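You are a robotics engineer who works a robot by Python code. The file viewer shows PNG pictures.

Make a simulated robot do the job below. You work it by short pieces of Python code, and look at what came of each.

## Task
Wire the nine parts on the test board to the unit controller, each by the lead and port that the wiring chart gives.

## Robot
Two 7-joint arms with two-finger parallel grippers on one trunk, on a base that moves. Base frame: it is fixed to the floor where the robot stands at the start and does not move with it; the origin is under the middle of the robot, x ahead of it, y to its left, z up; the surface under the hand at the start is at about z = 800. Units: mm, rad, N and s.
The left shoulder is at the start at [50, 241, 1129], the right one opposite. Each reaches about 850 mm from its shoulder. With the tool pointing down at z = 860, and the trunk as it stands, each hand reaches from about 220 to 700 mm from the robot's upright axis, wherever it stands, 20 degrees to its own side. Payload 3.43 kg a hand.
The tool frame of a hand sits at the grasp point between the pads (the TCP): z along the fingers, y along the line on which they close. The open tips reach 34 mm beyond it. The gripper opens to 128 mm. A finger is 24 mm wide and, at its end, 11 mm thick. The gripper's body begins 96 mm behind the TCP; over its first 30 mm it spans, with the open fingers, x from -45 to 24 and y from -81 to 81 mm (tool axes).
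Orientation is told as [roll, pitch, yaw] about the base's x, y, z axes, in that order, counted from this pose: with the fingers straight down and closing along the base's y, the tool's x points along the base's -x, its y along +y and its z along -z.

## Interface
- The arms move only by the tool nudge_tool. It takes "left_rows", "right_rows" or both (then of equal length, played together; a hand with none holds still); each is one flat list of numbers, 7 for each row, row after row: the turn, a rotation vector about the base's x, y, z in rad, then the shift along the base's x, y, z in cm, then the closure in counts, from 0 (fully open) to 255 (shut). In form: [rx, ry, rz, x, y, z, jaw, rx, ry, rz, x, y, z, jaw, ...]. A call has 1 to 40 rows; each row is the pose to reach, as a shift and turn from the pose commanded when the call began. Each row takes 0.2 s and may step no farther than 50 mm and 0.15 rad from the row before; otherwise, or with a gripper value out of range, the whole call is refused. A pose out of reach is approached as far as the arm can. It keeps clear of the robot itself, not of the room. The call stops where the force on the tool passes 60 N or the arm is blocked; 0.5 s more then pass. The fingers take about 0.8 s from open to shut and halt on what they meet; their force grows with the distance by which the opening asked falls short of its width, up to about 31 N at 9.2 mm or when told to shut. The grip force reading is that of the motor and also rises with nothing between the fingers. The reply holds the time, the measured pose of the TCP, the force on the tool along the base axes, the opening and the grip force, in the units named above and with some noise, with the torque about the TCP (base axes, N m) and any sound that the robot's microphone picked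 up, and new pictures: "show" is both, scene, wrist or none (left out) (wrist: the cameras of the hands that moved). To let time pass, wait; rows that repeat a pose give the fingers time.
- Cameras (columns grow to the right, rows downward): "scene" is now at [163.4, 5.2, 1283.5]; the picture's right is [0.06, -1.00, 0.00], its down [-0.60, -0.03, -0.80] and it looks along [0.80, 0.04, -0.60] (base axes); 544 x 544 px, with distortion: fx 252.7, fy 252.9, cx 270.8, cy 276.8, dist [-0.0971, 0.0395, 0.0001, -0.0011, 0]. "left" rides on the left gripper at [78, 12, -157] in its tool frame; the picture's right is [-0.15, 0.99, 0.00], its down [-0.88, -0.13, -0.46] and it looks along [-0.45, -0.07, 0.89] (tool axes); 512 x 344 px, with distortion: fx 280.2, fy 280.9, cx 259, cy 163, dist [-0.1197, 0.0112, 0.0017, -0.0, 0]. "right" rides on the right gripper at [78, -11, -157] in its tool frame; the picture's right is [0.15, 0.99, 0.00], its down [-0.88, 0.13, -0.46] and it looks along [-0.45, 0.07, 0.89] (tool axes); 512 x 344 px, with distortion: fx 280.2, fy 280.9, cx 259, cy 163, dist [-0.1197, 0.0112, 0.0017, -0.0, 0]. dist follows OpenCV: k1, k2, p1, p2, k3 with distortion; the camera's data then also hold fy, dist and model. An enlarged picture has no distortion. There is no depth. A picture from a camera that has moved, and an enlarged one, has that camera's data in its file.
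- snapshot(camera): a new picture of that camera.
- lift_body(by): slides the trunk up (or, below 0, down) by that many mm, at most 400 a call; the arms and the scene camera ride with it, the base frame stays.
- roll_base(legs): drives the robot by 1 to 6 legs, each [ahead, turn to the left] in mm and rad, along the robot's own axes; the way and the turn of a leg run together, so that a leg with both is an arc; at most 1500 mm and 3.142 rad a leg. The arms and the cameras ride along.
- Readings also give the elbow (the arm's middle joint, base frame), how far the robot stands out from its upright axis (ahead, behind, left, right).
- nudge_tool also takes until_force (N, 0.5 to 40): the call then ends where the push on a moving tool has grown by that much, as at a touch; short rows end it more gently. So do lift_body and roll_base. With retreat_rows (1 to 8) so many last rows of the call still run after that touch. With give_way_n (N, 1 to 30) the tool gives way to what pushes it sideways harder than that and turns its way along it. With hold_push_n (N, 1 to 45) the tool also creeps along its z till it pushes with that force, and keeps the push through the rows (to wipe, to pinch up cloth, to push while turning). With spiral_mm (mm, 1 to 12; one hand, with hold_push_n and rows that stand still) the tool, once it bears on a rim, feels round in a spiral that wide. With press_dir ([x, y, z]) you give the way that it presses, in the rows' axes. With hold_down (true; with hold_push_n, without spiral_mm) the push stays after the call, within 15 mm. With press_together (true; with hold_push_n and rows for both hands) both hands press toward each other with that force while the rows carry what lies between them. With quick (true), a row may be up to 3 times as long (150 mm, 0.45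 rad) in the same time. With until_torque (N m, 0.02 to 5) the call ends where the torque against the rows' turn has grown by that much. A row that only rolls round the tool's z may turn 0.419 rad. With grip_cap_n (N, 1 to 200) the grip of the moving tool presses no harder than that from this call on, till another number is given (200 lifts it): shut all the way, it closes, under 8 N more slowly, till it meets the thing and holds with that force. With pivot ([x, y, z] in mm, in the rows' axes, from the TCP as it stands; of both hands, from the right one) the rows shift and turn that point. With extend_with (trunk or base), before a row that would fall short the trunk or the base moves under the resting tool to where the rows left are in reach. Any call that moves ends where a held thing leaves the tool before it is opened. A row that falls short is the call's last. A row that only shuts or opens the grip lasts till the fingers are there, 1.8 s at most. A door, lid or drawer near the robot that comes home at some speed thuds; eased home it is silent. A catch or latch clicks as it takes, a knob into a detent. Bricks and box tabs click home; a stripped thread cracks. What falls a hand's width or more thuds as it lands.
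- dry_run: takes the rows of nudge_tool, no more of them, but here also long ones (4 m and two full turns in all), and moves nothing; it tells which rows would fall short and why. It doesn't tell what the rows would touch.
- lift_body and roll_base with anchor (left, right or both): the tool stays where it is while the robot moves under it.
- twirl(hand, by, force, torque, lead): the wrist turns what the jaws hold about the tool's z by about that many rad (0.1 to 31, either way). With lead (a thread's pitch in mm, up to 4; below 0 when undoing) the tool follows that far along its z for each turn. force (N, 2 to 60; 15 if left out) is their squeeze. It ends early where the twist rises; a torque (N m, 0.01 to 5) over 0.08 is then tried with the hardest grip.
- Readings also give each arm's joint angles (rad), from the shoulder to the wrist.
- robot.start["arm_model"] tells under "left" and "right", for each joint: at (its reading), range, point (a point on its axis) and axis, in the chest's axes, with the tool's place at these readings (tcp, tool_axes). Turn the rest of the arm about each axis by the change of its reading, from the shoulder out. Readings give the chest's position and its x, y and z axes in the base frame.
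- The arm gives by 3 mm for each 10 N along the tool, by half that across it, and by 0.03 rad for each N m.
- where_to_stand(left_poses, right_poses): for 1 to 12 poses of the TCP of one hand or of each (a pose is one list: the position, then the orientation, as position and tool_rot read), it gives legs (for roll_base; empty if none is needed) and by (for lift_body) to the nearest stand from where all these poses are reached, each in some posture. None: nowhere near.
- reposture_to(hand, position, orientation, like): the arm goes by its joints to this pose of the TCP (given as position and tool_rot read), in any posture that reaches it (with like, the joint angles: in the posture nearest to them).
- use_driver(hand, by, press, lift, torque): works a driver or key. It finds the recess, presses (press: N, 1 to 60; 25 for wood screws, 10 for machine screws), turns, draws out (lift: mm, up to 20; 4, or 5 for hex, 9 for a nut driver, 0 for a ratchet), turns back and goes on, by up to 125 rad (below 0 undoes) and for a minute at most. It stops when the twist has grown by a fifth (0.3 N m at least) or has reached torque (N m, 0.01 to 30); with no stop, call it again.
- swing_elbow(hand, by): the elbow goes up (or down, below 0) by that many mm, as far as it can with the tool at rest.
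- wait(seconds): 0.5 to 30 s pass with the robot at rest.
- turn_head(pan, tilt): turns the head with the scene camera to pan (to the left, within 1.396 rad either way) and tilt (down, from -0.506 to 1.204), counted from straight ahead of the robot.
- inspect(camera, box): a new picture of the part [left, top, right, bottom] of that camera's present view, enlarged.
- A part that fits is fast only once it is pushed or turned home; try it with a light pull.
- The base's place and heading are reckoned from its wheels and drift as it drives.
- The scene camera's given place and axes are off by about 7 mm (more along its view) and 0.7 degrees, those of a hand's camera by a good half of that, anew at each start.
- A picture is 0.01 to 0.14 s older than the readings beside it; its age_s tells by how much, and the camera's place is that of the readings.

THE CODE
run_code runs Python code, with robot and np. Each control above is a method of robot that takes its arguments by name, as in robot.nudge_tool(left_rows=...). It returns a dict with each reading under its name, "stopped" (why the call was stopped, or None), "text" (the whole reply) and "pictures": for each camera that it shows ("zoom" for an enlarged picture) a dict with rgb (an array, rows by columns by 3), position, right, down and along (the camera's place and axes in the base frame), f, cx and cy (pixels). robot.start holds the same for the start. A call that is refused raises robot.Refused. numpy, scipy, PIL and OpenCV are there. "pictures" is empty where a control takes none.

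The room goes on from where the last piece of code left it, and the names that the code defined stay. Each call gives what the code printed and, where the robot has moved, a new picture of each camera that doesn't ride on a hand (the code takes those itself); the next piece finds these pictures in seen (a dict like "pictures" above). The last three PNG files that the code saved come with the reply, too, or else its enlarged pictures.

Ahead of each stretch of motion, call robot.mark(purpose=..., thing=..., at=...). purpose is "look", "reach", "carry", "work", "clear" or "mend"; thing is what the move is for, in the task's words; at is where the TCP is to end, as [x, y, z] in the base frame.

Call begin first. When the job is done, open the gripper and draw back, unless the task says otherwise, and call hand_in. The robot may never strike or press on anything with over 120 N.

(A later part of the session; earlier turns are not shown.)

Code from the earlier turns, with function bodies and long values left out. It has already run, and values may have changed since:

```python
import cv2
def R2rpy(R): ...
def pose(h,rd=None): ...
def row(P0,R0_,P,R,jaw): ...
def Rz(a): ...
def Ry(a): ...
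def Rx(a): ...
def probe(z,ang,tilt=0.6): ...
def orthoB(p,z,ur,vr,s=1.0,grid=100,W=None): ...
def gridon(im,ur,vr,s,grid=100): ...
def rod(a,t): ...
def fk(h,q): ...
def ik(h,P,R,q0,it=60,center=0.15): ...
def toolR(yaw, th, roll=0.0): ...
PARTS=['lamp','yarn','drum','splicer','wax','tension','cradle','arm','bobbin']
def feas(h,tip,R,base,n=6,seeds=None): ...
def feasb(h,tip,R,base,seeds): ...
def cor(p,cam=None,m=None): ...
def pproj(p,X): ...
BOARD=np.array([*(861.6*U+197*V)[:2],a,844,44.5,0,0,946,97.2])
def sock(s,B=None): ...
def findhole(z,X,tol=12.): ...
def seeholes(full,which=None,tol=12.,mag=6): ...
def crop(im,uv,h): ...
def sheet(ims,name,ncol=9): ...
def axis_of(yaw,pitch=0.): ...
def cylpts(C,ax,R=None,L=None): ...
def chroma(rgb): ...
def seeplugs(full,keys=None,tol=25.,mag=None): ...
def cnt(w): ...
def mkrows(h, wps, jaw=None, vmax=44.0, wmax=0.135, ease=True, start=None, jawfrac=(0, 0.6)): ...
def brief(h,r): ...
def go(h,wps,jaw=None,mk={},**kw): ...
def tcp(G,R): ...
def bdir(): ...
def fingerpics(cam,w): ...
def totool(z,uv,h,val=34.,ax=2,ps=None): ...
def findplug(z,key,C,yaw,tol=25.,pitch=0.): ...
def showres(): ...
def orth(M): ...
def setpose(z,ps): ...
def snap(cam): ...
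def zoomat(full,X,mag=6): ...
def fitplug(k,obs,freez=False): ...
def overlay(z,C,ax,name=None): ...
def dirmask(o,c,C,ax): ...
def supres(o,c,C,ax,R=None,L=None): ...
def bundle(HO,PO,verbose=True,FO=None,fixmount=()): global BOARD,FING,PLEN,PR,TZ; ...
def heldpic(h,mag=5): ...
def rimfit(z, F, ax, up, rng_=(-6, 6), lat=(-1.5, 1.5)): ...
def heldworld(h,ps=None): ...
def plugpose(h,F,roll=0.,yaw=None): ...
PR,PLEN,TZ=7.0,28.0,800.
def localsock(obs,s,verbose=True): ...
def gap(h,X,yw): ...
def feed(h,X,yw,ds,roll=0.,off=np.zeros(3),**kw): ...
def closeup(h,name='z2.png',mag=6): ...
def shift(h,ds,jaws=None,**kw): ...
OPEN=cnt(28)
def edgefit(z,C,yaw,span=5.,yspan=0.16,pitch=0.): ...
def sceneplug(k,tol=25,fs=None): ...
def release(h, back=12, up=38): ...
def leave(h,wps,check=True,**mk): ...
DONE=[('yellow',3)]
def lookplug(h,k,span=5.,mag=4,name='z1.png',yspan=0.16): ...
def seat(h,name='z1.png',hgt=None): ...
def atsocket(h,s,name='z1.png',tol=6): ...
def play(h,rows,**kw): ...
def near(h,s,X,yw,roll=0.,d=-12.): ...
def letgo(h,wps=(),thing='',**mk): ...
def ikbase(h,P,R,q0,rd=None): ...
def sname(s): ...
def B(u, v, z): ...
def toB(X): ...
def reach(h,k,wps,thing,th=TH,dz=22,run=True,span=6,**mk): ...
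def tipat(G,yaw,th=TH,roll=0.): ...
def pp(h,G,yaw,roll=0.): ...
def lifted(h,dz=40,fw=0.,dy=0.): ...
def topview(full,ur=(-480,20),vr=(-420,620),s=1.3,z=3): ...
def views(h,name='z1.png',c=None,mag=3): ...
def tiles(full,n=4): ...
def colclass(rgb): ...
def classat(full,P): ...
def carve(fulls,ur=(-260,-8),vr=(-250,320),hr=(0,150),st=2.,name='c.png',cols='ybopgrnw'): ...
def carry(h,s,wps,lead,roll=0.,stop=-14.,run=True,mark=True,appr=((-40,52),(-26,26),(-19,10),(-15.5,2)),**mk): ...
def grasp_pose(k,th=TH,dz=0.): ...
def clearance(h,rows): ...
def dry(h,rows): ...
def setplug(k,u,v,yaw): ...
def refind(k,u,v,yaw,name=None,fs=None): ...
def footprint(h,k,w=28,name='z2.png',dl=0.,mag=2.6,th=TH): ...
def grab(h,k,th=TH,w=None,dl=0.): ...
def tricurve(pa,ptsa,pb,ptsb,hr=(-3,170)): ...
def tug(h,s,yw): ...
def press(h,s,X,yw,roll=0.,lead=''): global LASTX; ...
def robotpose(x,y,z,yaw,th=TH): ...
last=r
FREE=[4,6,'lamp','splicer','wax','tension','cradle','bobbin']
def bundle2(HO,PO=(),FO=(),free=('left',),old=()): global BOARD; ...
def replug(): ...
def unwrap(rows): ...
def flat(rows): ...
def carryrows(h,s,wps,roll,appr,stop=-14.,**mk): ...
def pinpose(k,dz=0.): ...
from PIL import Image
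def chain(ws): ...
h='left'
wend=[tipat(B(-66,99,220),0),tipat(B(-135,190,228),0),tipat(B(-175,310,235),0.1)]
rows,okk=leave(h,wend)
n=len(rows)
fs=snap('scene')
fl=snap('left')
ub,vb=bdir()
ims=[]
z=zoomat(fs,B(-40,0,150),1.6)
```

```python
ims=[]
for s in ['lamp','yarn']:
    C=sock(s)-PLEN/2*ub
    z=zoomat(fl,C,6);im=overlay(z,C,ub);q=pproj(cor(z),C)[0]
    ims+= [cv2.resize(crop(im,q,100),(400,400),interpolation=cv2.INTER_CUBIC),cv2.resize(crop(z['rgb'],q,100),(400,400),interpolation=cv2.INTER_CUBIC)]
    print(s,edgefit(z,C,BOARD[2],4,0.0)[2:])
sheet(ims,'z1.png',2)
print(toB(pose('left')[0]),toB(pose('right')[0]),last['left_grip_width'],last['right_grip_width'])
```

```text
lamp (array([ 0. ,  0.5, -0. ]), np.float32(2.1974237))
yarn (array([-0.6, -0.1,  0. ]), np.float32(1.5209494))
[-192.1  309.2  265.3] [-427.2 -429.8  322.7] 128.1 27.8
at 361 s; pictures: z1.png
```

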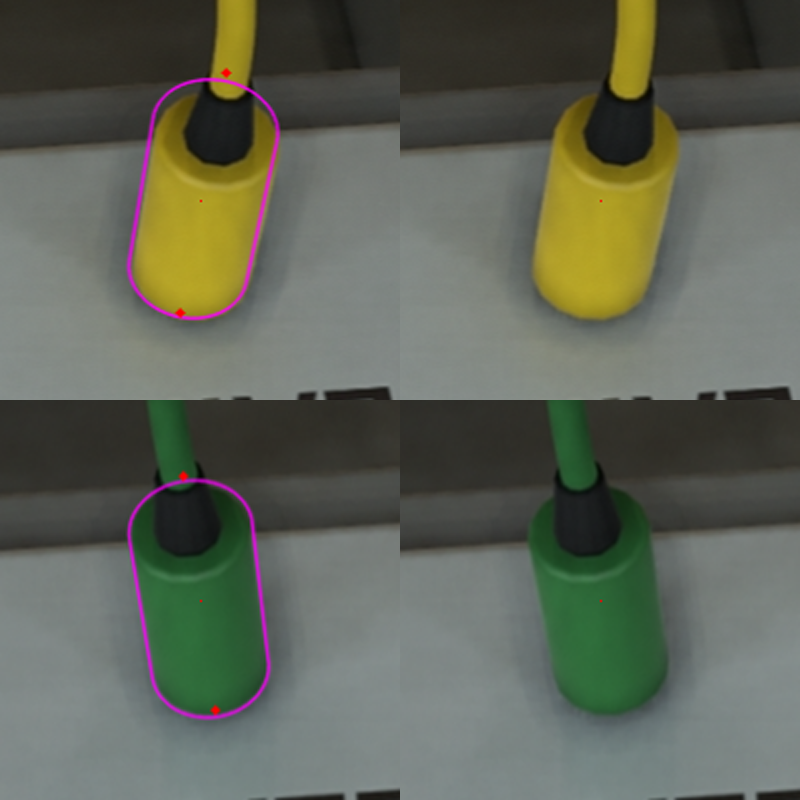

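Request:
hand_in()

```text
Handed in.
```

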